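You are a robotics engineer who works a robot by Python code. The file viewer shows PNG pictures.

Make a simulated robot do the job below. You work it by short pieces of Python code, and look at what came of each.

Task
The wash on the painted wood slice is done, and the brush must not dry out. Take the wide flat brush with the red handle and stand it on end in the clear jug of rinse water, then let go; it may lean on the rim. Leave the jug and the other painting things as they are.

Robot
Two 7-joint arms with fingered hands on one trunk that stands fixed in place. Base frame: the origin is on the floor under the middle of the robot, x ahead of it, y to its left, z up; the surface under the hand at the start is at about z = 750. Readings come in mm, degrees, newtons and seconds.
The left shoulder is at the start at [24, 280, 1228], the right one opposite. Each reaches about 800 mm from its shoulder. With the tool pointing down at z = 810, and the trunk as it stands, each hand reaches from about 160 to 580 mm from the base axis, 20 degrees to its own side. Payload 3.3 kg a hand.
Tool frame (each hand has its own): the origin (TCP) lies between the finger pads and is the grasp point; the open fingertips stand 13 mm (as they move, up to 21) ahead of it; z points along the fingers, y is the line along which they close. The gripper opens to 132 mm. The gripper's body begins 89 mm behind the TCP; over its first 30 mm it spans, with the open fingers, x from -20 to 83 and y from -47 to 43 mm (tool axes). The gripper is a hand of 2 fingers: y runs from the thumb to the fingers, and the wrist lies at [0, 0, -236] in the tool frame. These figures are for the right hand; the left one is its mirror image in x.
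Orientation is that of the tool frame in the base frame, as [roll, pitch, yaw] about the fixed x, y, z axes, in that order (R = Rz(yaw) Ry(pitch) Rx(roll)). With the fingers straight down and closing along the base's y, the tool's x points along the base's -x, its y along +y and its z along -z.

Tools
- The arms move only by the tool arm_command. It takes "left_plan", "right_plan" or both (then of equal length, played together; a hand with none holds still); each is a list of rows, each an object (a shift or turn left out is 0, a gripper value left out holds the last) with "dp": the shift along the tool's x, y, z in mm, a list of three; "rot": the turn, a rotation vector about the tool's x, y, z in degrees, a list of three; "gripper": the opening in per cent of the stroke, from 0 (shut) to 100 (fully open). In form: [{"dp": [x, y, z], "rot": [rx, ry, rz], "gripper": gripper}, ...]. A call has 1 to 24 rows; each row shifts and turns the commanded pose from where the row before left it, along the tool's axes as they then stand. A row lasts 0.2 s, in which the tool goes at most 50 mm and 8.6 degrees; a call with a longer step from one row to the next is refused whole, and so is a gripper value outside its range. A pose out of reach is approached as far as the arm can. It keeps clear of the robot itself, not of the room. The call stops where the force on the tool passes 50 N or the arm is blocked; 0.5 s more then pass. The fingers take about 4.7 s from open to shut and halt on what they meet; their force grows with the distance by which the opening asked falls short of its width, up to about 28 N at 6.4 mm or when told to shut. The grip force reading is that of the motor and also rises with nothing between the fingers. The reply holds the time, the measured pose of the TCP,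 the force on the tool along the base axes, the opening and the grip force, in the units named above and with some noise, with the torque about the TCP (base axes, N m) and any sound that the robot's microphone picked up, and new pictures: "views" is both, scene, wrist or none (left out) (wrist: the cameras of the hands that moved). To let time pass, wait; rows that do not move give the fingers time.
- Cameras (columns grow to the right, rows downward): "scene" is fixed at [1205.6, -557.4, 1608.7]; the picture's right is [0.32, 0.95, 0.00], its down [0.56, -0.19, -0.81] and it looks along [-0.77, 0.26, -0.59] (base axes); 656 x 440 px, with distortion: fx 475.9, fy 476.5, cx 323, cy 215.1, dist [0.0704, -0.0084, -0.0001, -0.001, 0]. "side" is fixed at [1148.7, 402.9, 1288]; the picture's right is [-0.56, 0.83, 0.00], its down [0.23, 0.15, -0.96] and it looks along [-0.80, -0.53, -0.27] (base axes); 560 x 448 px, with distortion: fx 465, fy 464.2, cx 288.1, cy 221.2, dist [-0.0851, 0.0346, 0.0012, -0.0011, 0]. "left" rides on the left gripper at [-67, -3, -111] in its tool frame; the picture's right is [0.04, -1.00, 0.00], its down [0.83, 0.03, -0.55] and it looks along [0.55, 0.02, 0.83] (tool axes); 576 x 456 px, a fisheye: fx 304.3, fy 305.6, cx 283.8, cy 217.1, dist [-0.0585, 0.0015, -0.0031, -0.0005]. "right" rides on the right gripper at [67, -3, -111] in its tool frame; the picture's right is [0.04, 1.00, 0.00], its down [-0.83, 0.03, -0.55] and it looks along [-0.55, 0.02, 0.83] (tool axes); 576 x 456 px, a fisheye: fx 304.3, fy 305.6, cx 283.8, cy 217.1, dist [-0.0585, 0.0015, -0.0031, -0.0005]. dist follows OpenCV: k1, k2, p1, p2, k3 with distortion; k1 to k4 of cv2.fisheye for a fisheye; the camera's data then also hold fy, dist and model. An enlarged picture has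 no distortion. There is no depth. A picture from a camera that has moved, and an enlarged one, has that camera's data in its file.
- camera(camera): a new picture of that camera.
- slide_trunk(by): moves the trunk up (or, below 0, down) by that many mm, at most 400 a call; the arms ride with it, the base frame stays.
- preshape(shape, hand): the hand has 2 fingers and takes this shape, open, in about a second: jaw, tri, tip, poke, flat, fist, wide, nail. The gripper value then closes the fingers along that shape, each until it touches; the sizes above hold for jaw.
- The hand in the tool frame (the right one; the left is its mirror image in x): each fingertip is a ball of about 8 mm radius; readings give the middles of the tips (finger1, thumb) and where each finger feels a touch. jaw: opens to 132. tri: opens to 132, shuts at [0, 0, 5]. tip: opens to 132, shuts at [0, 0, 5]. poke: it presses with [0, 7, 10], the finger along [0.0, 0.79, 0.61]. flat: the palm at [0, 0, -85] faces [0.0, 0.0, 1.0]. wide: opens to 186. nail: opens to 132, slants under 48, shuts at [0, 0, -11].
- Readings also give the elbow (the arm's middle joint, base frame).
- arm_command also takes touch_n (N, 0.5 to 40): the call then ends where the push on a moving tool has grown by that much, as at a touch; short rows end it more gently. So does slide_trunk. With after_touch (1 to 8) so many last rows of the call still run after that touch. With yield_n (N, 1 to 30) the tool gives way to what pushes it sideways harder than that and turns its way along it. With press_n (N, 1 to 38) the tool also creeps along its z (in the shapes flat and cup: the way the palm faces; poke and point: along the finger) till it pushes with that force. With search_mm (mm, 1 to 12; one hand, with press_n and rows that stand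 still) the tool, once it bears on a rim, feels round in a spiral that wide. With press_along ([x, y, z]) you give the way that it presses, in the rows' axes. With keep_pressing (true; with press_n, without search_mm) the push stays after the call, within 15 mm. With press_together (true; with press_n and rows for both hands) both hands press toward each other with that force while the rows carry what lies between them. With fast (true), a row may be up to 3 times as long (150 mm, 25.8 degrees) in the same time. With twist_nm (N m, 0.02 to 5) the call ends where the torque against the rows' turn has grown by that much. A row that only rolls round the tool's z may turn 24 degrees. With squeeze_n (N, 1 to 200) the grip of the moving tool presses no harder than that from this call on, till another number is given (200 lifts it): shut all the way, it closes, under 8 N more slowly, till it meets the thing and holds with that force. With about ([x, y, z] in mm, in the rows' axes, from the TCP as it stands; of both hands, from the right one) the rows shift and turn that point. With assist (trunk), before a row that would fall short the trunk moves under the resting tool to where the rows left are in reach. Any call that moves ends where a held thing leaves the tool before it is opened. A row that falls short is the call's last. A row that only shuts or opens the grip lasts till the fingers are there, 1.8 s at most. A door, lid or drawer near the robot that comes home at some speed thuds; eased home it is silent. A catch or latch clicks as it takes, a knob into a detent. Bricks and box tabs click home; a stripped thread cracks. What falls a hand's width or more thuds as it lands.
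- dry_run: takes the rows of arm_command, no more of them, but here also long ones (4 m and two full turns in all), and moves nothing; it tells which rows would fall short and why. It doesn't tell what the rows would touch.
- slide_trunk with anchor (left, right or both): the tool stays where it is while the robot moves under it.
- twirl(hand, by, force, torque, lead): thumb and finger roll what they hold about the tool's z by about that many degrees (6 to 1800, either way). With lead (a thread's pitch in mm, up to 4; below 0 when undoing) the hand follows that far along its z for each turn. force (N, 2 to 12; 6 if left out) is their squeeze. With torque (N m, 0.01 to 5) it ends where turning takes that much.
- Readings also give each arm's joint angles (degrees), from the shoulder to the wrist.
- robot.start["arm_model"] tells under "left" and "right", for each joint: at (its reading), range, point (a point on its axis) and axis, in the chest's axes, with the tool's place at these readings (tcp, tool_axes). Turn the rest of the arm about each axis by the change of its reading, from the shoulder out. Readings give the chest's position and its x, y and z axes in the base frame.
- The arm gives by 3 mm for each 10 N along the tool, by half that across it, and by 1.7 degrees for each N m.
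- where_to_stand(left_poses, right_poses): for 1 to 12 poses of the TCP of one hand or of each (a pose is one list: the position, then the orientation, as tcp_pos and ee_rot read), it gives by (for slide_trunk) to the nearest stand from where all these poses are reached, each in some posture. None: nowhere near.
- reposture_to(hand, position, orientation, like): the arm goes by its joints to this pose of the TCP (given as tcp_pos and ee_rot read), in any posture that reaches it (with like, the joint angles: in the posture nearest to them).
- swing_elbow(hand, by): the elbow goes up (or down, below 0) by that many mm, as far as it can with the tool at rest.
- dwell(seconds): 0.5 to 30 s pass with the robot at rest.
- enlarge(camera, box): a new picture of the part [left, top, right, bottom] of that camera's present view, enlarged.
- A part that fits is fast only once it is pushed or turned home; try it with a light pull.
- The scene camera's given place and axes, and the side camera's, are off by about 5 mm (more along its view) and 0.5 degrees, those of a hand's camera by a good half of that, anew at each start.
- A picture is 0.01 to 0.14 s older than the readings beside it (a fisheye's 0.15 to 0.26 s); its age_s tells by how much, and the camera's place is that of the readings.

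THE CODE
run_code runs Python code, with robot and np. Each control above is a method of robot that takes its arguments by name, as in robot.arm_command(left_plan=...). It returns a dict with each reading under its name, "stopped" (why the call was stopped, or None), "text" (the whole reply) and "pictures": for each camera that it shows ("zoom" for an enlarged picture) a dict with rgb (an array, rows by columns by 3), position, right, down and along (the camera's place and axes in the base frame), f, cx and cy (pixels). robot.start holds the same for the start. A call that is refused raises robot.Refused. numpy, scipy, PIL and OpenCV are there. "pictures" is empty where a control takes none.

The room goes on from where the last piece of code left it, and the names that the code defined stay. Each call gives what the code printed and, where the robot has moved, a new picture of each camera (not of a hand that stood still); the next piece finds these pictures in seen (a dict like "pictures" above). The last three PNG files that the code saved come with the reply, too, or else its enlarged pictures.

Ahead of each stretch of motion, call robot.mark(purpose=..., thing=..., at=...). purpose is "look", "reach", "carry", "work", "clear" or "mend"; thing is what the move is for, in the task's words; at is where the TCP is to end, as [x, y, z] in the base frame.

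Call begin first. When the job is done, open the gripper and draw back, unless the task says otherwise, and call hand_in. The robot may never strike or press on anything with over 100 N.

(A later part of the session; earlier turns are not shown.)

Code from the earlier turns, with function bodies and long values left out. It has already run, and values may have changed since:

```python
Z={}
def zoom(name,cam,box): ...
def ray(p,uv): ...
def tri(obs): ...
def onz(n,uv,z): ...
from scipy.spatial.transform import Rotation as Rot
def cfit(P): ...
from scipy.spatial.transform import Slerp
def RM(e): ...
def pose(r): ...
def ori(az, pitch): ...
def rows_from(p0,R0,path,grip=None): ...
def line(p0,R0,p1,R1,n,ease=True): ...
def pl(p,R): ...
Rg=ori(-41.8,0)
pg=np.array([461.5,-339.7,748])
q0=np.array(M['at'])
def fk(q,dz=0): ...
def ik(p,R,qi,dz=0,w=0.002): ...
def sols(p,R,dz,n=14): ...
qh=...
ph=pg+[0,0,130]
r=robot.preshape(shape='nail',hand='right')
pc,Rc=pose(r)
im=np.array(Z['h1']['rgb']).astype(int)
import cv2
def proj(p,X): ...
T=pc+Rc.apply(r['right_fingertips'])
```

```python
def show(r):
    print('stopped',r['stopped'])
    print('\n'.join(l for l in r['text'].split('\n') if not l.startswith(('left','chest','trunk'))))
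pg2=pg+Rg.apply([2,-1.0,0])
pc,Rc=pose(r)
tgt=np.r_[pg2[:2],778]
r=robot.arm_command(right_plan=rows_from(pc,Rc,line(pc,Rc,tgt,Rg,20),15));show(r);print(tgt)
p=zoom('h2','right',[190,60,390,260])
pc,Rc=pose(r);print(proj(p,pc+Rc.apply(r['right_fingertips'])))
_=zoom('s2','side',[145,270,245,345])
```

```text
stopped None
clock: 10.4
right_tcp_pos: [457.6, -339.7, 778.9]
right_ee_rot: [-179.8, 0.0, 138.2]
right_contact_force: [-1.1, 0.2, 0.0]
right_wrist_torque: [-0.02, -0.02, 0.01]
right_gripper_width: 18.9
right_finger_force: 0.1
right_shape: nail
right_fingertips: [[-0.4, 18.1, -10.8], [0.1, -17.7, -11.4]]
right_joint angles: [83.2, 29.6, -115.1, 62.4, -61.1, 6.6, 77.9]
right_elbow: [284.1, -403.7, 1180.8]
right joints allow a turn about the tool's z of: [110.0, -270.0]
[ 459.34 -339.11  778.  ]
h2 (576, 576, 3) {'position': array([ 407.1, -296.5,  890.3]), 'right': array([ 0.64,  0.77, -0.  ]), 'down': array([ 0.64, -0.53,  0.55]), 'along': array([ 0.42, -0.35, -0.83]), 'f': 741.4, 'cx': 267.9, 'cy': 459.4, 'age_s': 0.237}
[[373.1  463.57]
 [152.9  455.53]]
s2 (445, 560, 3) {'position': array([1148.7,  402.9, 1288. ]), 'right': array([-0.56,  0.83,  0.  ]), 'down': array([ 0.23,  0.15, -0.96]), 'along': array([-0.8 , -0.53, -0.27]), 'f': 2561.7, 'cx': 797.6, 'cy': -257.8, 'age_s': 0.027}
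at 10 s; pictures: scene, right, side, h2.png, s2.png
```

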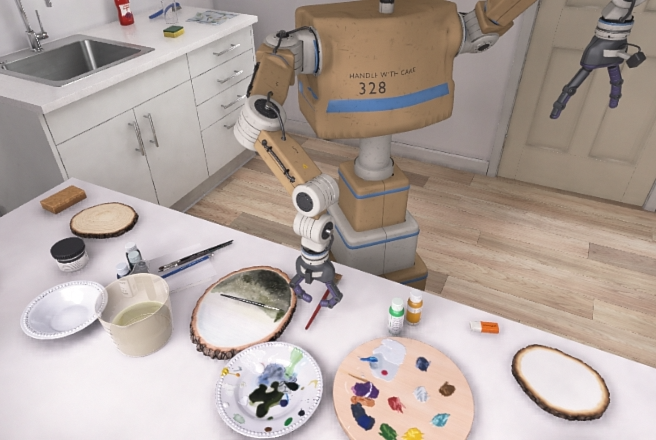

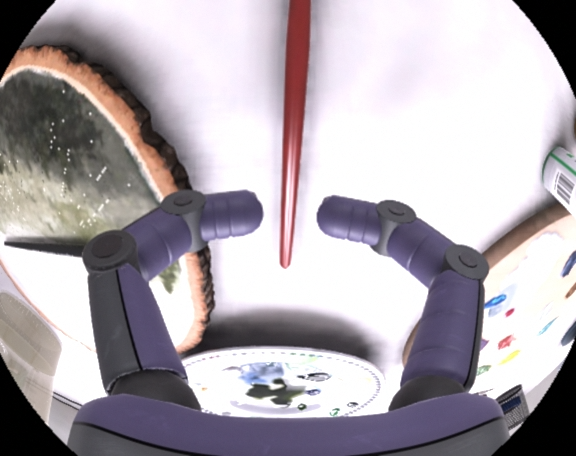

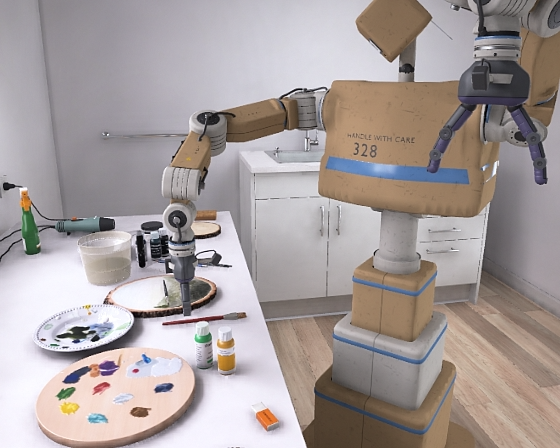

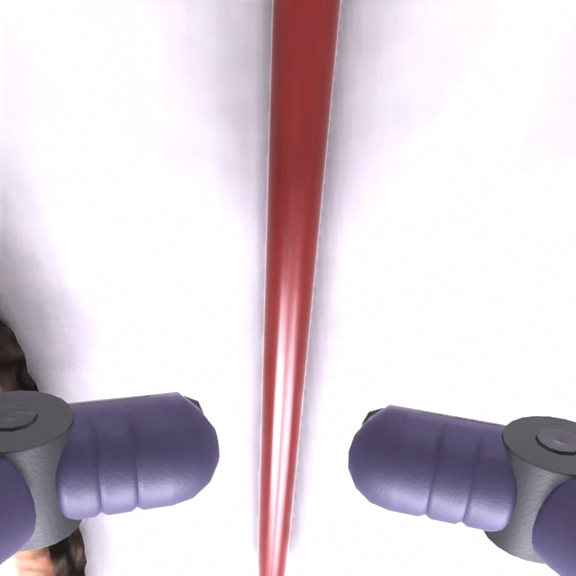

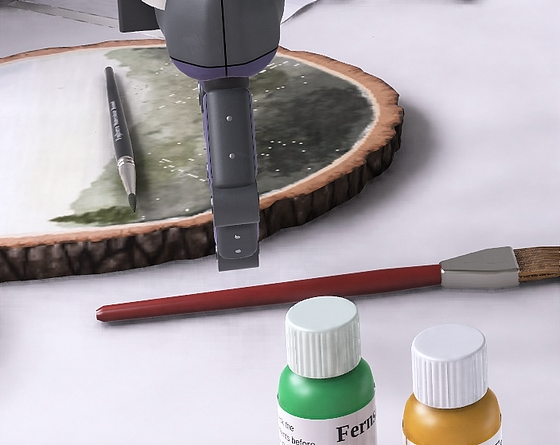

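```python
p=zoom('h3','right',[70,110,270,300])
_=zoom('s3','scene',[270,265,355,335])
im=np.array(Z['h2']['rgb']).astype(int)
for v in (120,240,300,345,450):
    m=np.where((im[v,240:345,0]-im[v,240:345,1])>45)[0]+240
    A=onz('h2',(m.min()-.5,v),755);B=onz('h2',(m.max()+.5,v),755)
    print(v,np.linalg.norm(A-B).round(1),Rc.inv().apply((A+B)/2-pc))
print('tips',[Rc.inv().apply(onz('h2',uv,pc[2]+11)-pc) for uv in ((219,452),(348,460))])
for z in (752,768):
    print(z,[Rc.inv().apply(onz('h1',uv,z)-pc) for uv in ((110,150),(138,200),(155,260),(125,200),(140,260))])
```

```text
h3 (576, 576, 3) {'position': array([ 407.1, -296.5,  890.3]), 'right': array([ 0.64,  0.77, -0.  ]), 'down': array([ 0.64, -0.53,  0.55]), 'along': array([ 0.42, -0.35, -0.83]), 'f': 633.9, 'cx': 604.6, 'cy': 325.4, 'age_s': 0.237}
s3 (444, 656, 3) {'position': array([1205.6, -557.4, 1608.7]), 'right': array([0.32, 0.95, 0.  ]), 'down': array([ 0.56, -0.19, -0.81]), 'along': array([-0.77,  0.26, -0.59]), 'f': 3039.5, 'cx': 394.8, 'cy': -317.9, 'age_s': 0.032}
120 9.6 [45.3   4.23 23.89]
240 9.2 [25.06  4.16 23.89]
300 9.0 [13.51  4.16 23.89]
345 8.7 [ 4.11  4.19 23.89]
450 7.8 [-20.73   4.23  23.89]
tips [array([  0.95,  -7.08, -10.98]), array([  0.3 ,  13.88, -11.05])]
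752 [array([ 19.61, -58.22,  27.1 ]), array([  3.  , -49.92,  27.07]), array([-19.17, -45.36,  27.06]), array([  2.81, -54.67,  27.09]), array([-19.39, -51.13,  27.08])]
768 [array([ 22.42, -54.31,  11.09]), array([  6.93, -46.58,  11.06]), array([-13.73, -42.32,  11.05]), array([  6.76, -51.  ,  11.08]), array([-13.94, -47.71,  11.07])]
at 10 s; pictures: h3.png, s3.png
```

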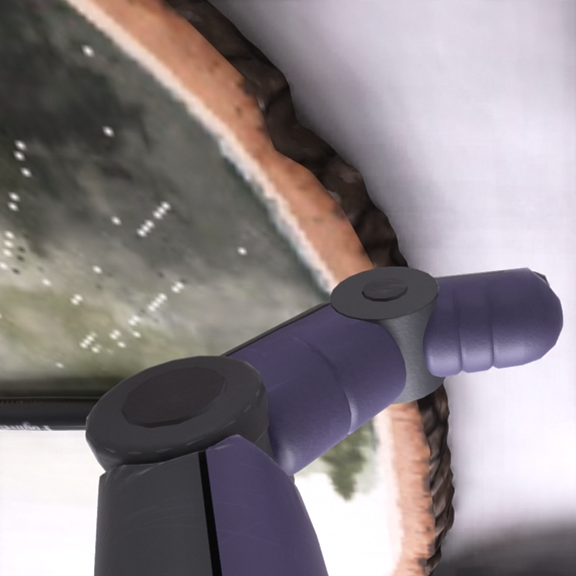

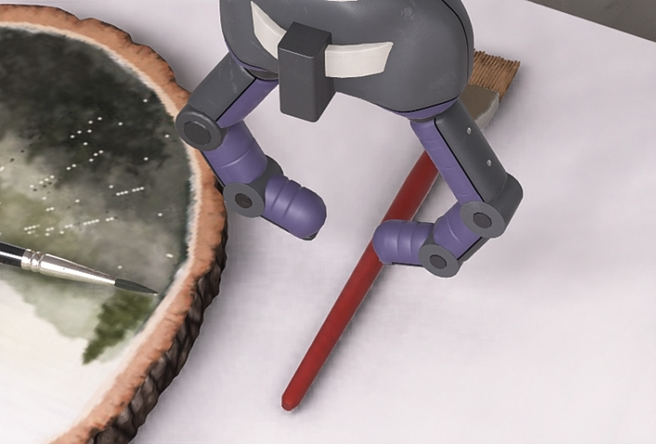

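```python
def ontx(n,uv,x):
    o,d=ray(Z[n],uv);o=Rc.inv().apply(o-pc);d=Rc.inv().apply(d);return o+d*(x-o[0])/d[0]-[0,3.2,0]
print('dist knuckle',ontx('h3',(385,292),10.5),ontx('h3',(331,298),10.5),'mid knuckle',ontx('h3',(178,395),12),ontx('h3',(88,425),12))
print(tri([('h1',(117,329)),('b_right',(0,0))]) if False else tri([('b_scene',(123,285)),('h1',(117,329))]))
for z in (765,770,775): print(z,[Rc.inv().apply(onz('h3',uv,z)-pc)-[0,3.2,0] for uv in ((370,262),(418,410),(425,500))], Rc.inv().apply(onz('h1',(155,400),z)-pc)-[0,3.2,0])
```

```text
dist knuckle [ 10.5  -39.86 -19.14] [ 10.5  -48.   -21.65] mid knuckle [ 12.   -57.43 -48.77] [ 12.   -64.78 -54.71]
(array([ 450.84, -400.96,  775.86]), [np.float64(6.4), np.float64(6.4)])
765 [array([ -1.98, -54.57,  14.08]), array([-45.2 , -49.17,  14.06]), array([-79.79, -51.34,  14.07])] [-74.34 -50.47  14.07]
770 [array([  0.75, -52.59,   9.07]), array([-40.75, -47.41,   9.05]), array([-73.95, -49.49,   9.06])] [-71.3  -49.42   9.06]
775 [array([  3.48, -50.62,   4.07]), array([-36.29, -45.65,   4.05]), array([-68.12, -47.64,   4.06])] [-68.26 -48.38   4.06]
at 10 s; pictures: none, as the robot has not moved
```

```python
tgt=pc+Rg.apply([-3,1.6,0]);tgt[2]=753
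r=robot.arm_command(right_plan=rows_from(pc,Rg,line(pc,Rg,tgt,Rg,7),12.5),touch_n=3);show(r);print(tgt)
if r['stopped'] is None:
    r=robot.arm_command(right_plan=[{}]*6,press_n=3);show(r)
p=zoom('h4','right',[150,110,400,300])
_=zoom('s4','scene',[270,265,355,335])
```

```text
stopped None
clock: 12.3
right_tcp_pos: [460.1, -342.0, 754.0]
right_ee_rot: [-179.8, -0.1, 138.2]
right_contact_force: [0.5, 1.2, 0.4]
right_wrist_torque: [0.02, 0.0, 0.03]
right_gripper_width: 17.6
right_finger_force: 0.1
right_shape: nail
right_fingertips: [[0.5, 16.7, -11.0], [-0.2, -16.3, -11.0]]
right_joint angles: [79.5, 26.6, -116.2, 55.3, -58.2, 8.2, 75.3]
right_elbow: [288.1, -387.1, 1164.6]
right joints allow a turn about the tool's z of: [360.0, -260.0]
[ 460.9  -340.51  753.  ]
stopped None
clock: 13.8
right_tcp_pos: [460.7, -341.1, 747.0]
right_ee_rot: [-179.7, -0.1, 138.2]
right_contact_force: [-0.4, -0.6, 0.9]
right_mean force: [0.1, 0.08, -0.18]
right_wrist_torque: [-0.02, 0.02, 0.03]
right_gripper_width: 17.6
right_finger_force: 0.2
right_shape: nail
right_fingertips: [[0.5, 16.7, -11.0], [-0.2, -16.3, -11.0]]
right_joint angles: [78.6, 25.8, -116.4, 53.5, -57.5, 8.6, 74.8]
right_elbow: [290.3, -384.6, 1159.5]
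right joints allow a turn about the tool's z of: [360.0, -260.0]
h4 (576, 576, 3) {'position': array([ 411.2, -298.1,  859.8]), 'right': array([ 0.64,  0.77, -0.  ]), 'down': array([ 0.65, -0.53,  0.55]), 'along': array([ 0.42, -0.35, -0.83]), 'f': 617.2, 'cx': 311.4, 'cy': 318.1, 'age_s': 0.24}
s4 (444, 656, 3) {'position': array([1205.6, -557.4, 1608.7]), 'right': array([0.32, 0.95, 0.  ]), 'down': array([ 0.56, -0.19, -0.81]), 'along': array([-0.77,  0.26, -0.59]), 'f': 3039.5, 'cx': 394.8, 'cy': -317.9, 'age_s': 0.035}
at 14 s; pictures: scene, right, side, h4.png, s4.png
```

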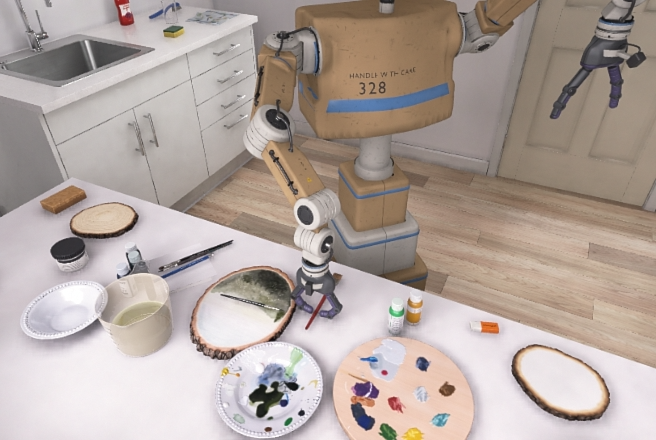

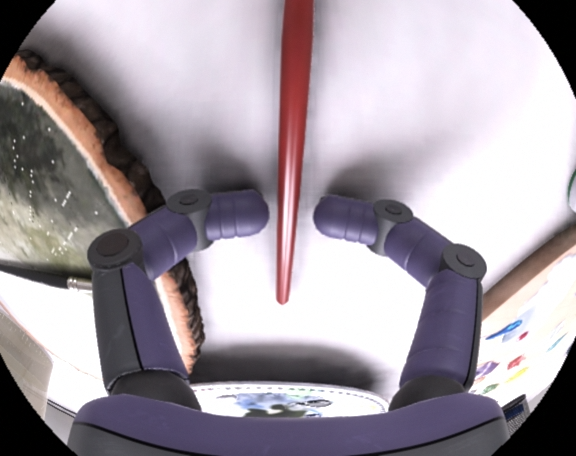

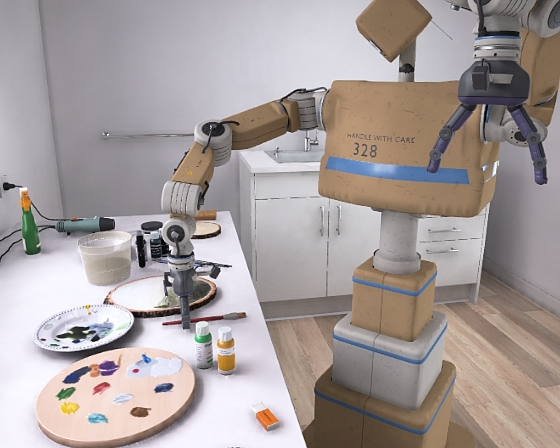

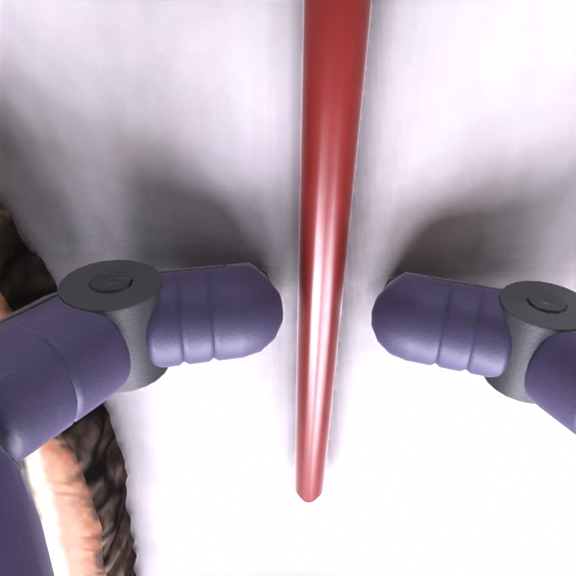

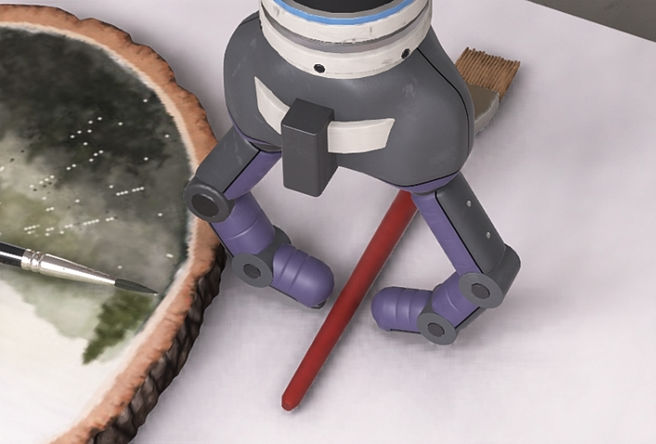

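```python
r=robot.arm_command(right_plan=[{}]*4,press_n=3);show(r)
if r['right_mean force'][2]>1.2:
    r=robot.arm_command(right_plan=[{'gripper':0},{},{}],press_n=3,squeeze_n=5);show(r)
p=zoom('h4','right',[150,110,400,300])
_=zoom('s4','scene',[270,265,355,335])
_=zoom('s2','side',[150,280,250,350])
```

```text
stopped None
clock: 14.7
right_tcp_pos: [460.1, -339.6, 746.5]
right_ee_rot: [-179.7, 0.0, 138.2]
right_contact_force: [0.1, 0.2, 1.5]
right_mean force: [-0.32, -0.4, 1.73]
right_wrist_torque: [-0.04, 0.0, -0.01]
right_gripper_width: 17.8
right_finger_force: 0.2
right_shape: nail
right_fingertips: [[0.5, 16.7, -11.0], [0.0, -17.5, -12.0]]
right_touch: [[0.4, 16.1, -2.3], [-0.5, -16.0, -2.7]]
right_joint angles: [78.4, 25.6, -116.4, 53.2, -57.4, 8.6, 74.7]
right_elbow: [288.8, -382.6, 1158.2]
right joints allow a turn about the tool's z of: [360.0, -260.0]
stopped None
clock: 16.1
right_tcp_pos: [459.7, -339.6, 746.0]
right_ee_rot: [-179.7, 0.0, 138.2]
right_contact_force: [-1.1, 0.4, 1.3]
right_mean force: [-0.01, -0.24, 1.91]
right_wrist_torque: [0.0, 0.01, 0.01]
right_gripper_width: 6.7
right_finger_force: 4.3
right_shape: nail
right_fingertips: [[0.0, 10.5, -12.3], [0.5, -10.9, -11.9]]
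right_touch: [[0.2, 5.3, -10.8], [-0.7, -6.5, -10.0]]
right_joint angles: [78.3, 25.7, -116.4, 53.3, -57.4, 8.6, 74.7]
right_elbow: [288.6, -383.2, 1159.7]
right joints allow a turn about the tool's z of: [360.0, -260.0]
h4 (576, 576, 3) {'position': array([ 411.3, -297.5,  858.3]), 'right': array([ 0.64,  0.77, -0.01]), 'down': array([ 0.65, -0.53,  0.55]), 'along': array([ 0.42, -0.35, -0.83]), 'f': 617.2, 'cx': 311.4, 'cy': 318.1, 'age_s': 0.226}
s4 (444, 656, 3) {'position': array([1205.6, -557.4, 1608.7]), 'right': array([0.32, 0.95, 0.  ]), 'down': array([ 0.56, -0.19, -0.81]), 'along': array([-0.77,  0.26, -0.59]), 'f': 3039.5, 'cx': 394.8, 'cy': -317.9, 'age_s': 0.021}
s2 (445, 560, 3) {'position': array([1148.7,  402.9, 1288. ]), 'right': array([-0.56,  0.83,  0.  ]), 'down': array([ 0.23,  0.15, -0.96]), 'along': array([-0.8 , -0.53, -0.27]), 'f': 2563.8, 'cx': 770.5, 'cy': -299.7, 'age_s': 0.049}
at 16 s; pictures: scene, right, side, h4.png, s4.png, s2.png
```

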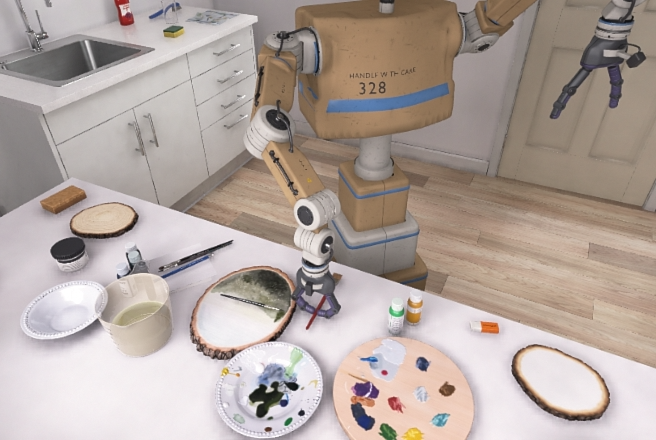

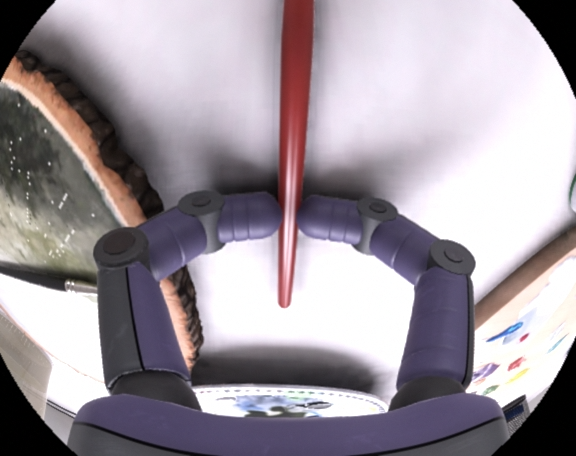

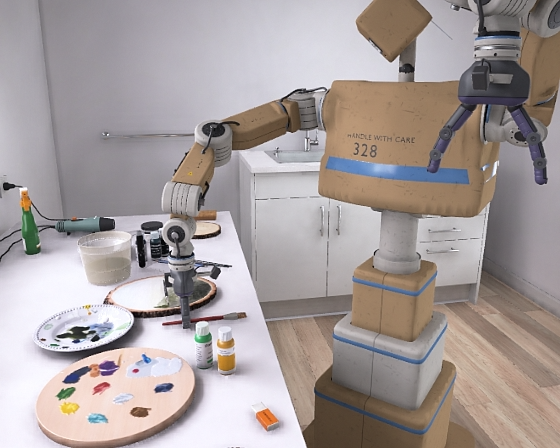

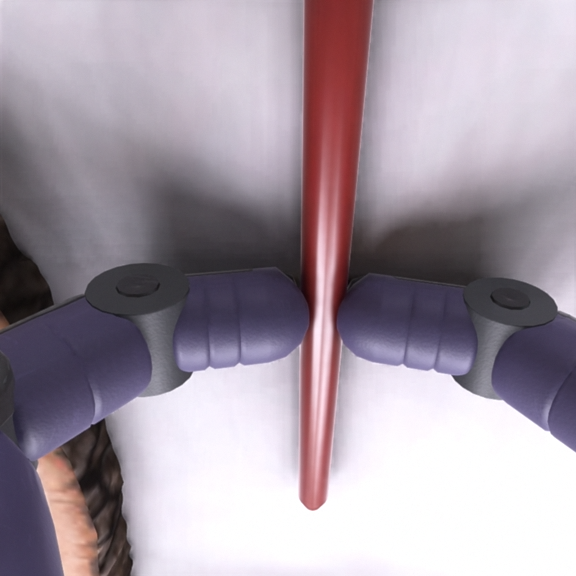

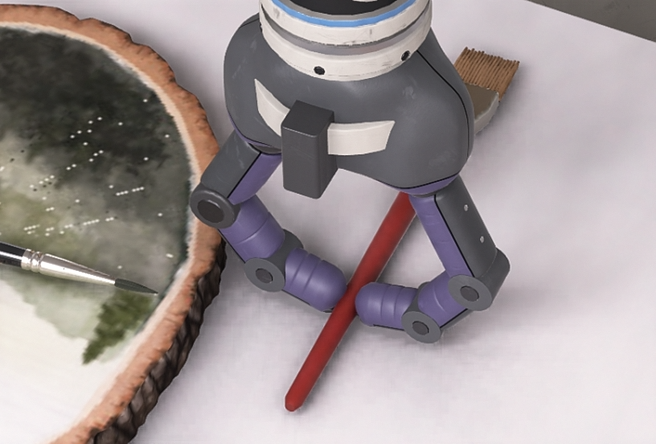

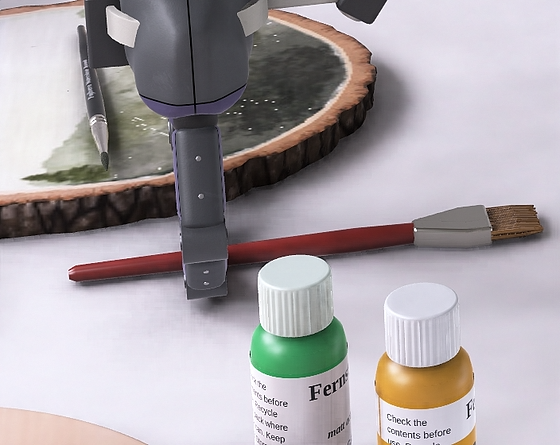

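```python
pgr,Rgr=pose(r)
print('tip in tool',Rgr.inv().apply(np.array([351.0,-240.8,756])-pgr),'end',Rgr.inv().apply(np.array([501.8,-375.3,756])-pgr))
robot.mark(purpose='carry',thing='wide flat brush with the red handle',at=[352,-672,890])
r=robot.arm_command(right_plan=[{'dp':[0,0,-d]} for d in (4,8,8,8,8,8,8)],squeeze_n=8);show(r)
p=zoom('h4','right',[150,110,400,300])
_=zoom('s4','scene',[265,245,360,325])
_=zoom('s2','side',[150,260,260,340])
```

```text
tip in tool [146.89   1.15 -10.01] end [-55.18   1.4  -10.01]
stopped None
clock: 17.9
right_tcp_pos: [461.4, -341.5, 797.3]
right_ee_rot: [-179.8, 0.0, 138.1]
right_contact_force: [0.1, 0.3, 0.1]
right_wrist_torque: [-0.03, -0.01, 0.0]
right_gripper_width: 4.0
right_finger_force: 8.4
right_shape: nail
right_fingertips: [[-0.1, 10.0, -11.0], [0.5, -10.9, -11.9]]
right_touch: [[-0.1, 3.7, -11.4], [0.1, -4.3, -11.0]]
right_joint angles: [84.9, 30.4, -113.3, 63.1, -64.0, 6.6, 77.3]
right_elbow: [283.3, -408.1, 1189.1]
right joints allow a turn about the tool's z of: [110.0, -260.0]
h4 (576, 576, 3) {'position': array([ 410.4, -298.4,  909.5]), 'right': array([ 0.64,  0.77, -0.  ]), 'down': array([ 0.64, -0.53,  0.55]), 'along': array([ 0.42, -0.35, -0.83]), 'f': 617.2, 'cx': 311.4, 'cy': 318.1, 'age_s': 0.24}
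s4 (444, 656, 3) {'position': array([1205.6, -557.4, 1608.7]), 'right': array([0.32, 0.95, 0.  ]), 'down': array([ 0.56, -0.19, -0.81]), 'along': array([-0.77,  0.26, -0.59]), 'f': 2655.0, 'cx': 386.3, 'cy': -166.3, 'age_s': 0.035}
s2 (445, 560, 3) {'position': array([1148.7,  402.9, 1288. ]), 'right': array([-0.56,  0.83,  0.  ]), 'down': array([ 0.23,  0.15, -0.96]), 'along': array([-0.8 , -0.53, -0.27]), 'f': 2335.9, 'cx': 701.1, 'cy': -177.1, 'age_s': 0.03}
at 18 s; pictures: scene, right, side, h4.png, s4.png, s2.png
```

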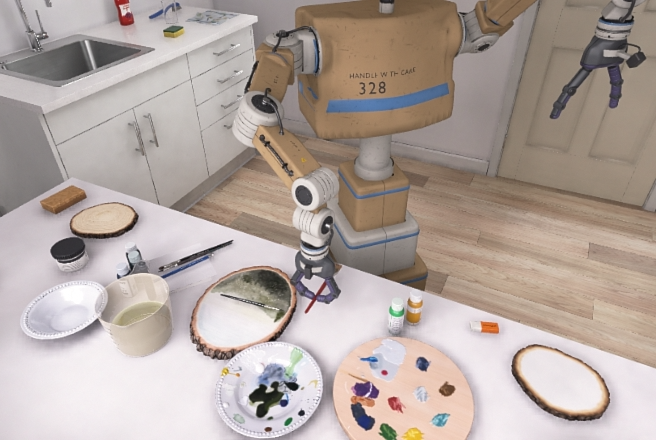

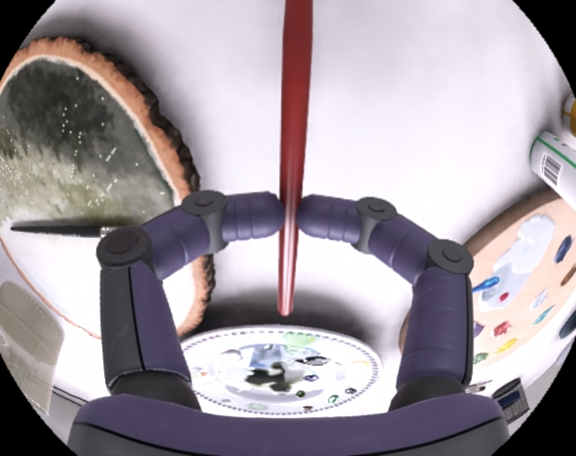

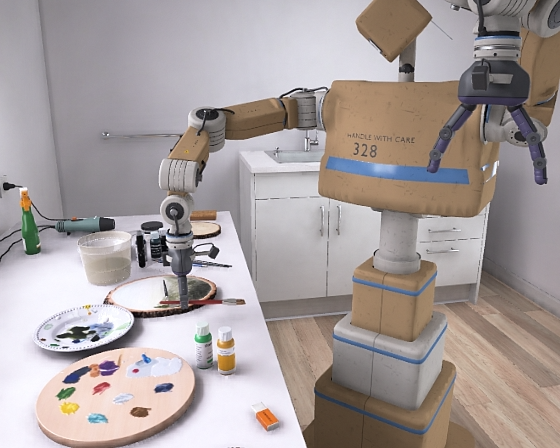

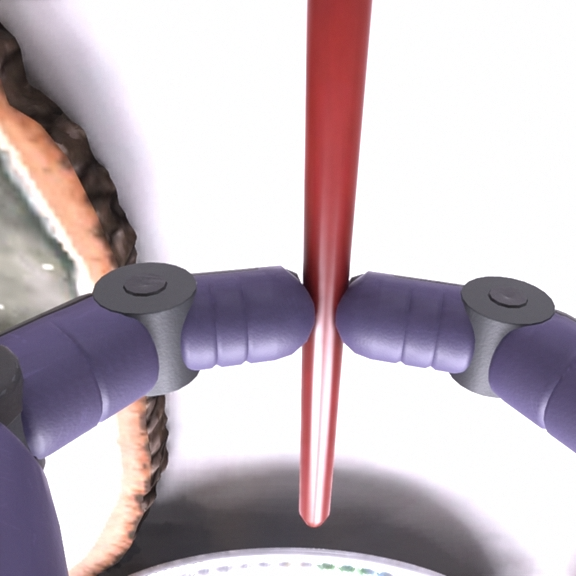

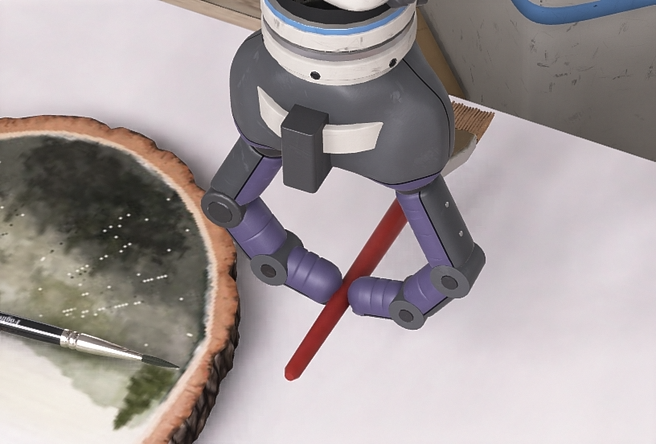

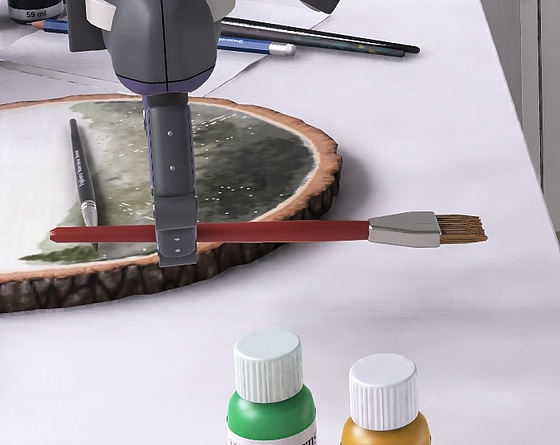

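```python
print('bottles',[onz('j_right',uv,835) for uv in ((195,97),(222,15))],[onz('j_scene',uv,835)-[3,12,0] for uv in ((278,77),(321,35),(308,3))])
pc,Rc=pose(r)
J=np.array([391.,-731.]);PIN=np.array([0,0,-11.]);sag=np.radians(5)
TIP=PIN+147*np.array([np.cos(sag),0,np.sin(sag)])
def carry(az,n=18):
    a=np.array([np.cos(np.radians(az)),np.sin(np.radians(az)),0]);Rr=ori(az,68)
    pe=np.r_[J,898]-14*a-Rr.apply(TIP);pf=np.r_[J,753]-32*a-Rr.apply(TIP)
    c1=pc+[0,-10,130];c2=pe+[10,170,15];sl=Slerp([0,1],Rot.concatenate([Rg,Rr]));path=[]
    for s in np.arange(1,n+1)/n:
        t=.3*s+.7*(3*s*s-2*s**3)
        path.append(((1-t)**3*pc+3*t*(1-t)**2*c1+3*t*t*(1-t)*c2+t**3*pe,sl(min(t,1))))
    return path,pf,Rr
for az in (-55,-65,-75):
    path,pf,Rr=carry(az)
    rows=rows_from(pc,Rg,path+line(*path[-1],pf,Rr,4,False)+[(pf+Rr.apply([0,0,-40]),Rr),(pf+Rr.apply([0,0,-90])+[0,0,70],Rr)])
    print(az,max(np.linalg.norm(x['dp']) for x in rows[:18]),max(np.linalg.norm(x['rot']) for x in rows),pf,robot.dry_run(right_plan=rows)['text'])
print(np.array([p+R.apply(TIP) for p,R in carry(-65)[0]]).round())
```

```text
bottles [array([ 239.81, -768.02,  835.  ]), array([ 206.62, -738.5 ,  835.  ])] [array([ 243.26, -750.43,  835.  ]), array([ 207.54, -722.36,  835.  ]), array([ 168.55, -730.4 ,  835.  ])]
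-55 43.06480400965744 5.16724508040976 [ 403.15 -748.35  889.46] every row is in reach
right fingertips at the last pose, as now bent (base frame): [[357.0, -664.0, 999.0], [339.0, -675.0, 999.0]]
-65 43.48281180998479 5.337549425978603 [ 399.95 -750.19  889.46] right hand would fall short: row 24 (row 24: joint 5 at its end (1 is at the shoulder); short by 20.0 mm and 0.0 degrees; another posture of the arm reaches the last pose; with assist the robot looks for a place from which the rows are in reach)
right fingertips at the last pose, as now bent (base frame): [[369.0, -659.0, 999.0], [349.0, -667.0, 999.0]]
-75 43.8108861451467 5.591045201736164 [ 396.48 -751.46  889.46] right hand would fall short: row 24 (row 24: joint 3, 5 at its end (1 is at the shoulder); short by 40.0 mm and 0.0 degrees; another posture of the arm reaches the last pose; with assist the robot looks for a place from which the rows are in reach)
right fingertips at the last pose, as now bent (base frame): [[381.0, -656.0, 999.0], [361.0, -661.0, 999.0]]
[[ 353. -244.  800.]
 [ 354. -246.  808.]
 [ 355. -251.  817.]
 [ 357. -261.  828.]
 [ 358. -276.  840.]
 [ 359. -298.  853.]
 [ 360. -326.  865.]
 [ 361. -361.  877.]
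 [ 362. -400.  887.]
 [ 364. -444.  895.]
 [ 366. -489.  902.]
 [ 368. -534.  906.]
 [ 371. -577.  908.]
 [ 374. -617.  908.]
 [ 378. -652.  906.]
 [ 381. -682.  903.]
 [ 383. -704.  900.]
 [ 385. -718.  898.]]
at 18 s; pictures: scene, side
```

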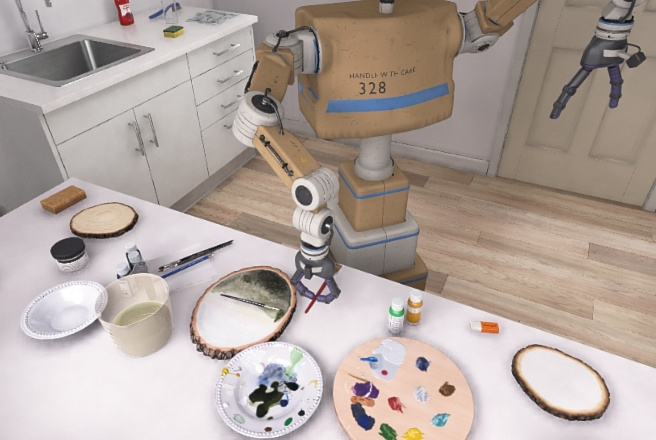

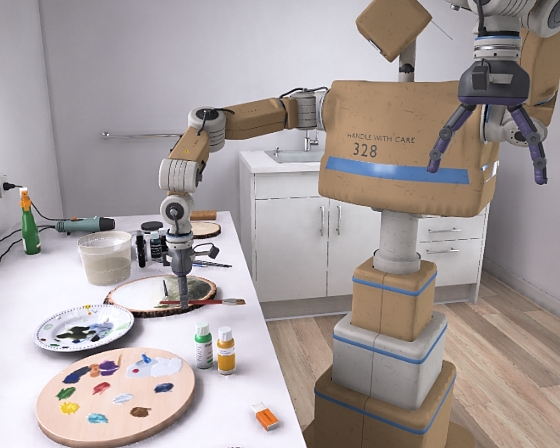

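```python
def dirv(d): return np.array([np.cos(np.radians(d)),np.sin(np.radians(d)),0])
def carry(az,phi,lean=14,n=20):
    L=dirv(az+180+phi)   # direction in which the handle leans
    Rr=Rot.from_rotvec(np.cross([0,0,1],L)*np.radians(lean))*ori(az,85)
    Rh=ori(az,85)
    pe=np.r_[J,898]+12*L-Rh.apply(TIP);pf=np.r_[J,753]+(67-115*np.tan(np.radians(lean)))*L-Rr.apply(TIP)
    c1=pc+[0,-10,140];c2=pe+[20,170,15];sl=Slerp([0,1],Rot.concatenate([Rg,Rh]));path=[]
    for s in np.arange(1,n+1)/n:
        t=.3*s+.7*(3*s*s-2*s**3)
        path.append(((1-t)**3*pc+3*t*(1-t)**2*c1+3*t*t*(1-t)*c2+t**3*pe,sl(min(t,1))))
    return path,pf,Rr
for az in (-45,-55,-65,-75):
  for phi in (0,-45,45):
    path,pf,Rr=carry(az,phi)
    rows=rows_from(pc,Rg,path+line(*path[-1],pf,Rr,2,False)+[(pf+Rr.apply([0,0,-40])+[0,0,12],Rr),(pf+Rr.apply([0,0,-90])+[0,0,90],Rr)])
    C=np.array([pf+Rr.apply([x,y,z]) for x in (-20,83) for y in (-47,43) for z in (-89,-140)])
    print(az,phi,pf.round(),'minr',np.linalg.norm(C[:,:2]-J,axis=1).min().round(),'handle',np.linalg.norm(C[:,:2]-[290,-700],axis=1).min().round(),'minz',C[:,2].min().round(),(pf+Rr.apply([0,0,-236])).round(),robot.dry_run(right_plan=rows)['text'].split('\n')[0])
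```

```text
-45 0 [ 346. -686.  897.] minr 144.0 handle 45.0 minz 793.0 [ 182. -522.  860.] every row is in reach
-45 -45 [ 399. -665.  897.] minr 124.0 handle 51.0 minz 796.0 [ 233. -499.  876.] every row is in reach
-45 45 [ 325. -739.  897.] minr 124.0 handle 45.0 minz 795.0 [ 159. -573.  876.] every row is in reach
-55 0 [ 355. -679.  897.] minr 144.0 handle 57.0 minz 793.0 [ 221. -488.  860.] right hand would fall short: row 13, 14, 15, 16, 17 (row 13: joint 3, 5 at its end (1 is at the shoulder); short by 31.0 mm and 5.0 degrees; another posture of the arm reaches the last pose; with assist the robot looks for a place from which the rows are in reach)
-55 -45 [ 410. -667.  897.] minr 124.0 handle 70.0 minz 796.0 [ 275. -475.  876.] right hand would fall short: row 13, 14, 15, 17, 18, 19, 20, 21, 24 (row 13: joint 3, 5 at its end (1 is at the shoulder); short by 20.0 mm and 3.0 degrees; another posture of the arm reaches the last pose; with assist the robot looks for a place from which the rows are in reach)
-55 45 [ 325. -727.  897.] minr 124.0 handle 43.0 minz 795.0 [ 190. -535.  876.] right hand would fall short: row 13, 14, 15, 16 (row 13: joint 3, 5 at its end (1 is at the shoulder); short by 31.0 mm and 5.0 degrees; another posture of the arm reaches the last pose; with assist the robot looks for a place from which the rows are in reach)
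-65 0 [ 364. -674.  897.] minr 144.0 handle 74.0 minz 793.0 [ 266. -463.  860.] right hand would fall short: row 12, 13, 14, 15, 16, 17, 18, 19, 20, 21, 22, 23, 24 (row 12: joint 3, 5 at its end (1 is at the shoulder); short by 13.0 mm and 2.0 degrees; another posture of the arm reaches the last pose; with assist the robot looks for a place from which the rows are in reach)
-65 -45 [ 421. -671.  897.] minr 124.0 handle 88.0 minz 796.0 [ 322. -458.  876.] right hand would fall short: row 12, 13, 14, 15, 16, 17, 18, 19, 20, 21, 22, 23, 24 (row 12: joint 3, 5 at its end (1 is at the shoulder); short by 6.0 mm and 1.0 degrees; another posture of the arm reaches the last pose; with assist the robot looks for a place from which the rows are in reach)
-65 45 [ 326. -716.  897.] minr 124.0 handle 52.0 minz 795.0 [ 227. -503.  876.] right hand would fall short: row 12, 13, 14, 15, 16, 17, 18, 19, 20, 21, 22, 23, 24 (row 12: joint 3, 5 at its end (1 is at the shoulder); short by 17.0 mm and 3.0 degrees; another posture of the arm reaches the last pose; with assist the robot looks for a place from which the rows are in reach)
-75 0 [ 375. -670.  897.] minr 144.0 handle 92.0 minz 793.0 [ 314. -445.  860.] right hand would fall short: row 12, 13, 14, 15, 16, 17, 18, 19, 20, 21, 22, 23, 24 (row 12: joint 3, 5 at its end (1 is at the shoulder); short by 22.0 mm and 4.0 degrees; another posture of the arm reaches the last pose; with assist the robot looks for a place from which the rows are in reach)
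-75 -45 [ 431. -678.  897.] minr 124.0 handle 106.0 minz 796.0 [ 370. -450.  876.] right hand would fall short: row 12, 13, 14, 15, 16, 17, 18, 19, 20, 21, 22, 23, 24 (row 12: joint 3, 5 at its end (1 is at the shoulder); short by 17.0 mm and 3.0 degrees; another posture of the arm reaches the last pose; with assist the robot looks for a place from which the rows are in reach)
-75 45 [ 330. -705.  897.] minr 124.0 handle 66.0 minz 795.0 [ 269. -478.  876.] right hand would fall short: row 12, 13, 14, 15, 16, 17, 18, 19, 20, 21, 22, 23, 24 (row 12: joint 3, 5 at its end (1 is at the shoulder); short by 25.0 mm and 4.0 degrees; another posture of the arm reaches the last pose; with assist the robot looks for a place from which the rows are in reach)
at 18 s; pictures: scene, side
```

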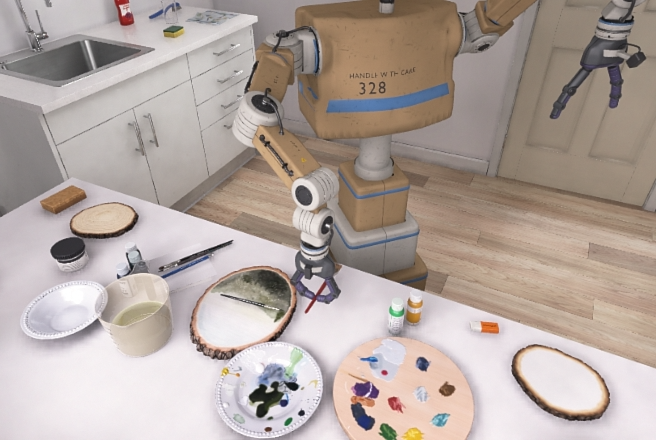

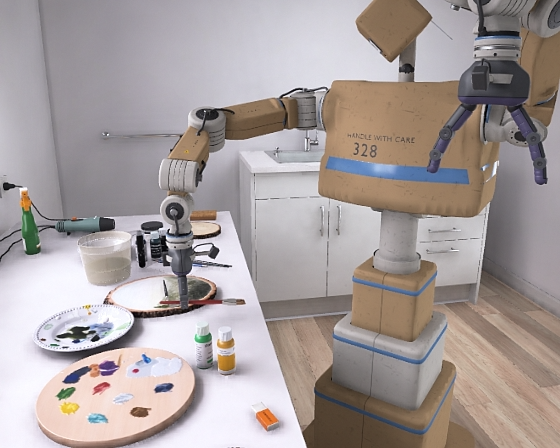

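```python
for az in (-40,-43,-46,-49,-52):
    phi=-35
    path,pf,Rr=carry(az,phi)
    rows=rows_from(pc,Rg,path+line(*path[-1],pf,Rr,2,False)+[(pf+Rr.apply([0,0,-40])+[0,0,12],Rr),(pf+Rr.apply([0,0,-90])+[0,0,90],Rr)])
    C=np.array([pf+Rr.apply([x,y,z]) for x in (-20,83) for y in (-47,43) for z in (-89,-140)])
    print(az,phi,pf.round(),max(np.linalg.norm(x['dp']) for x in rows[:20]).round(),'minr',np.linalg.norm(C[:,:2]-J,axis=1).min().round(),'handle',np.linalg.norm(C[:,:2]-[290,-700],axis=1).min().round(),robot.dry_run(right_plan=rows)['text'].split('\n')[0])
path,pf,Rr=carry(-44,-35)
q=np.array(r['right_joint angles'])
for p,R in path+line(*path[-1],pf,Rr,4,False):
    q,e=ik(p,R,q,w=.02);print((p+R.apply(TIP)).round(),q.round(),fk(q)[2][3].round(),fk(q)[2][5].round(),round(e,1))
```

```text
-40 -35 [ 380. -667.  897.] 36.0 minr 130.0 handle 41.0 every row is in reach
-43 -35 [ 384. -666.  897.] 36.0 minr 130.0 handle 46.0 every row is in reach
-46 -35 [ 387. -666.  897.] 36.0 minr 130.0 handle 51.0 every row is in reach
-49 -35 [ 390. -666.  897.] 36.0 minr 130.0 handle 56.0 every row is in reach
-52 -35 [ 394. -666.  897.] 36.0 minr 130.0 handle 62.0 right hand would fall short: row 16 (row 16: joint 3 at its end (1 is at the shoulder); short by 16.0 mm and 3.0 degrees; another posture of the arm reaches the last pose; with assist the robot looks for a place from which the rows are in reach)
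[ 352. -245.  800.] [  86.   31. -113.   65.  -64.    5.   78.] [ 285. -408. 1194.] [ 456. -338. 1042.] 0.0
[ 352. -247.  805.] [  87.   33. -113.   71.  -65.    1.   82.] [ 282. -416. 1202.] [ 448. -333. 1054.] 0.0
[ 353. -252.  813.] [  90.   35. -112.   77.  -67.   -4.   85.] [ 278. -425. 1213.] [ 438. -328. 1068.] 0.0
[ 353. -259.  821.] [  92.   37. -112.   84.  -69.   -8.   89.] [ 273. -435. 1224.] [ 425. -324. 1084.] 0.0
[ 353. -271.  831.] [  95.   39. -112.   90.  -72.  -13.   93.] [ 267. -444. 1235.] [ 411. -322. 1100.] 0.0
[ 353. -288.  841.] [  98.   41. -112.   97.  -75.  -17.   98.] [ 260. -454. 1246.] [ 394. -323. 1115.] 0.0
[ 354. -310.  851.] [ 101.   44. -113.  103.  -78.  -22.  102.] [ 251. -464. 1257.] [ 376. -328. 1129.] 0.0
[ 355. -336.  861.] [ 104.   47. -114.  109.  -81.  -27.  105.] [ 239. -476. 1266.] [ 358. -336. 1140.] 0.0
[ 356. -367.  870.] [ 107.   50. -117.  115.  -84.  -32.  108.] [ 226. -488. 1274.] [ 339. -348. 1148.] 0.0
[ 358. -402.  879.] [ 113.   53. -123.  119.  -84.  -37.  110.] [ 211. -499. 1287.] [ 320. -364. 1153.] 0.0
[ 360. -440.  886.] [ 117.   57. -129.  123.  -84.  -43.  110.] [ 192. -512. 1292.] [ 303. -384. 1154.] 0.0
[ 363. -480.  892.] [ 119.   63. -131.  124.  -84.  -51.  106.] [ 166. -531. 1284.] [ 287. -406. 1151.] 0.0
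[ 366. -520.  897.] [ 121.   72. -132.  124.  -79.  -59.   95.] [ 131. -550. 1269.] [ 272. -429. 1144.] 0.0
[ 369. -559.  900.] [ 124.   86. -133.  124.  -59.  -67.   66.] [  71. -569. 1236.] [ 260. -454. 1134.] 0.1
[ 373. -597.  901.] [ 111.   98. -129.  123.   -9.  -67.   17.] [  12. -572. 1206.] [ 250. -478. 1123.] 0.1
[ 377. -631.  902.] [ 104.   99. -132.  119.   20.  -62.   -3.] [   3. -571. 1205.] [ 242. -501. 1109.] 0.0
[ 381. -661.  902.] [ 101.   99. -135.  115.   33.  -57.   -9.] [   4. -571. 1205.] [ 236. -522. 1096.] 0.0
[ 384. -686.  900.] [  99.   98. -138.  110.   41.  -52.  -11.] [   8. -572. 1206.] [ 232. -539. 1083.] 0.0
[ 387. -706.  899.] [  97.   96. -140.  106.   46.  -50.  -10.] [  14. -572. 1206.] [ 229. -554. 1072.] 0.0
[ 389. -719.  898.] [  96.   95. -142.  102.   49.  -48.   -9.] [  20. -572. 1206.] [ 227. -563. 1065.] 0.0
[ 387. -713.  861.] [  80.   81. -147.   95.   73.  -55.  -10.] [  79. -566. 1195.] [ 224. -547. 1016.] 0.0
[ 386. -706.  824.] [  46.   73. -118.   86.   84.  -54.  -18.] [  92. -552. 1143.] [ 221. -532.  967.] 0.1
[ 385. -700.  788.] [ 18.  64. -84.  76.  84. -44. -27.] [  73. -529. 1082.] [ 218. -517.  919.] 0.0
[ 384. -693.  753.] [ 13.  52. -77.  61.  84. -37. -26.] [  72. -494. 1035.] [ 216. -503.  870.] 0.0
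at 18 s; pictures: scene, side
```

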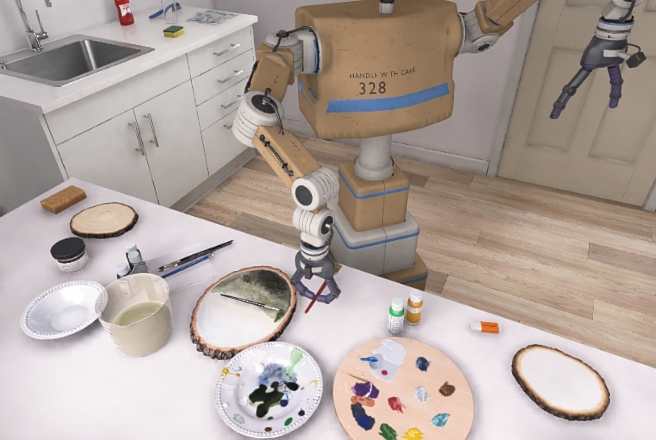

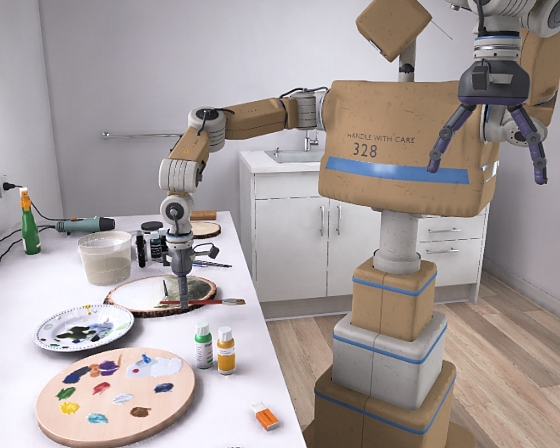

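```python
path,pf,Rr=carry(-44,-35,n=22)
rows=rows_from(pc,Rg,path)
robot.mark(purpose='carry',thing='wide flat brush with the red handle',at=pf.tolist())
r=robot.arm_command(right_plan=rows);show(r);print(pl(*path[-1]))
_=zoom('k_scene','scene',[50,170,220,370])
_=zoom('k_side','side',[40,125,190,300])
```

```text
stopped None
clock: 23.5
right_tcp_pos: [395.6, -725.8, 1046.2]
right_ee_rot: [-175.9, 85.2, 140.2]
right_contact_force: [0.3, 0.9, -1.4]
right_wrist_torque: [-0.01, -0.02, 0.0]
right_gripper_width: 4.0
right_finger_force: 7.1
right_shape: nail
right_fingertips: [[-0.6, 8.9, -10.2], [0.5, -10.9, -11.9]]
right_touch: [[-0.1, 3.9, -10.3], [-0.3, -3.9, -12.4]]
right_joint angles: [80.9, 94.7, -128.1, 103.8, 51.0, -48.6, -9.2]
right_elbow: [21.6, -572.4, 1215.8]
right joints allow a turn about the tool's z of: [180.0, -160.0]
[396.5929195029426, -726.8326386406275, 1044.0412868297758, -179.99999999999994, 85.0, 136.00000000000003]
k_scene (444, 656, 3) {'position': array([1205.6, -557.4, 1608.7]), 'right': array([0.32, 0.95, 0.  ]), 'down': array([ 0.56, -0.19, -0.81]), 'along': array([-0.77,  0.26, -0.59]), 'f': 1067.1, 'cx': 736.5, 'cy': 100.5, 'age_s': 0.05}
k_side (445, 560, 3) {'position': array([1148.7,  402.9, 1288. ]), 'right': array([-0.56,  0.83,  0.  ]), 'down': array([ 0.23,  0.15, -0.96]), 'along': array([-0.8 , -0.53, -0.27]), 'f': 1153.6, 'cx': 717.2, 'cy': 245.5, 'age_s': 0.045}
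at 24 s; pictures: scene, right, side, k_scene.png, k_side.png
```

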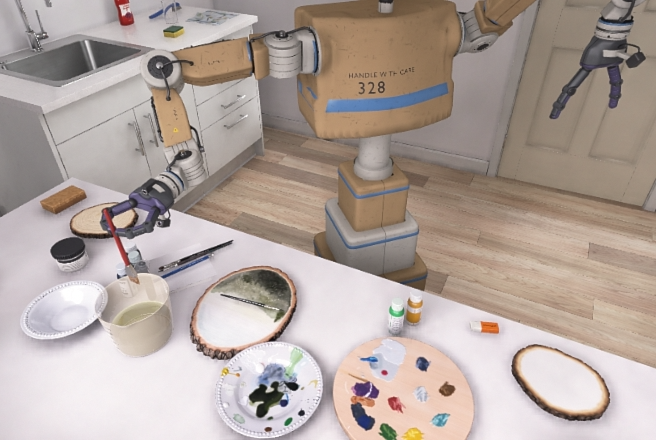

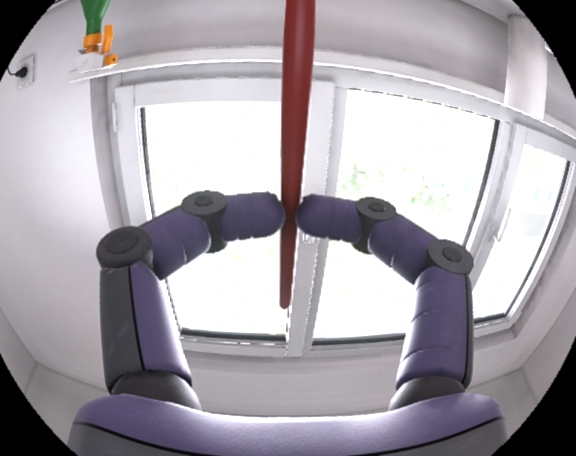

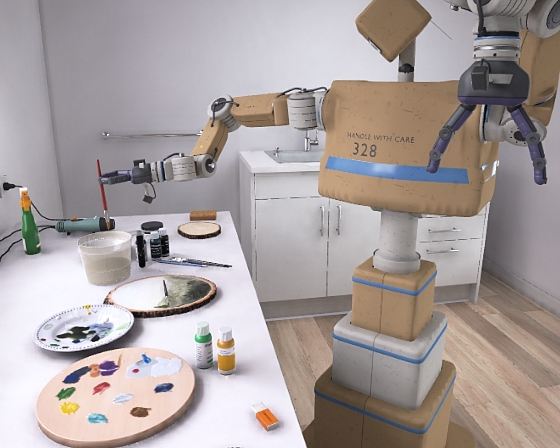

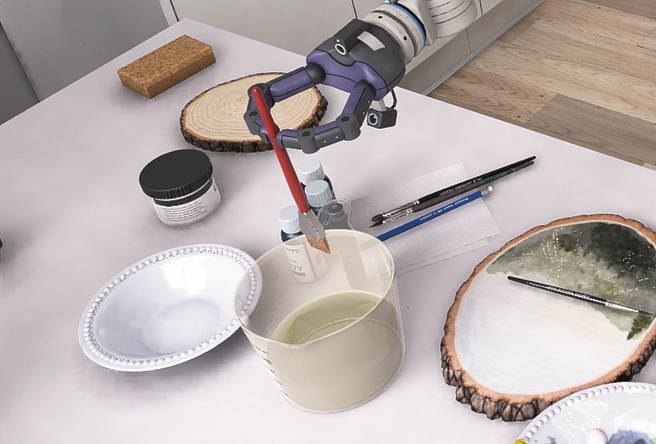

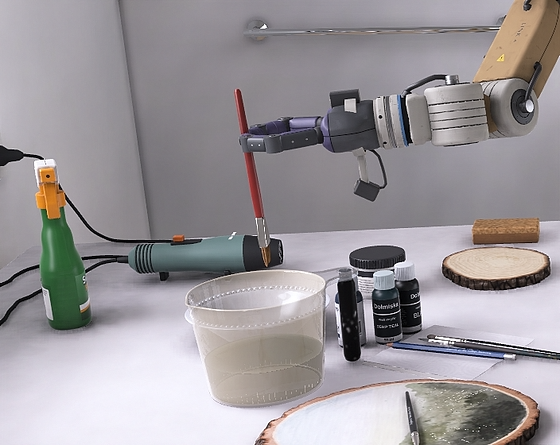

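```python
pc,Rc=pose(r)
_=zoom('m_scene','scene',[85,200,165,295])
_=zoom('m_side','side',[75,152,145,237])
for n in ('m_scene','m_side'):
    print(n,proj(Z[n],pc+Rc.apply([[-55,0,-11],[0,0,-11],[147,0,-11]])))
```

```text
m_scene (444, 656, 3) {'position': array([1205.6, -557.4, 1608.7]), 'right': array([0.32, 0.95, 0.  ]), 'down': array([ 0.56, -0.19, -0.81]), 'along': array([-0.77,  0.26, -0.59]), 'f': 2247.7, 'cx': 1249.3, 'cy': 70.6, 'age_s': 0.05}
m_side (445, 560, 3) {'position': array([1148.7,  402.9, 1288. ]), 'right': array([-0.56,  0.83,  0.  ]), 'down': array([ 0.23,  0.15, -0.96]), 'along': array([-0.8 , -0.53, -0.27]), 'f': 2389.0, 'cx': 1207.2, 'cy': 363.3, 'age_s': 0.045}
m_scene [[189.37  30.75]
 [234.9  134.69]
 [340.77 376.36]]
m_side [[231.31  50.57]
 [252.05 152.78]
 [304.97 413.56]]
at 24 s; pictures: m_scene.png, m_side.png
```

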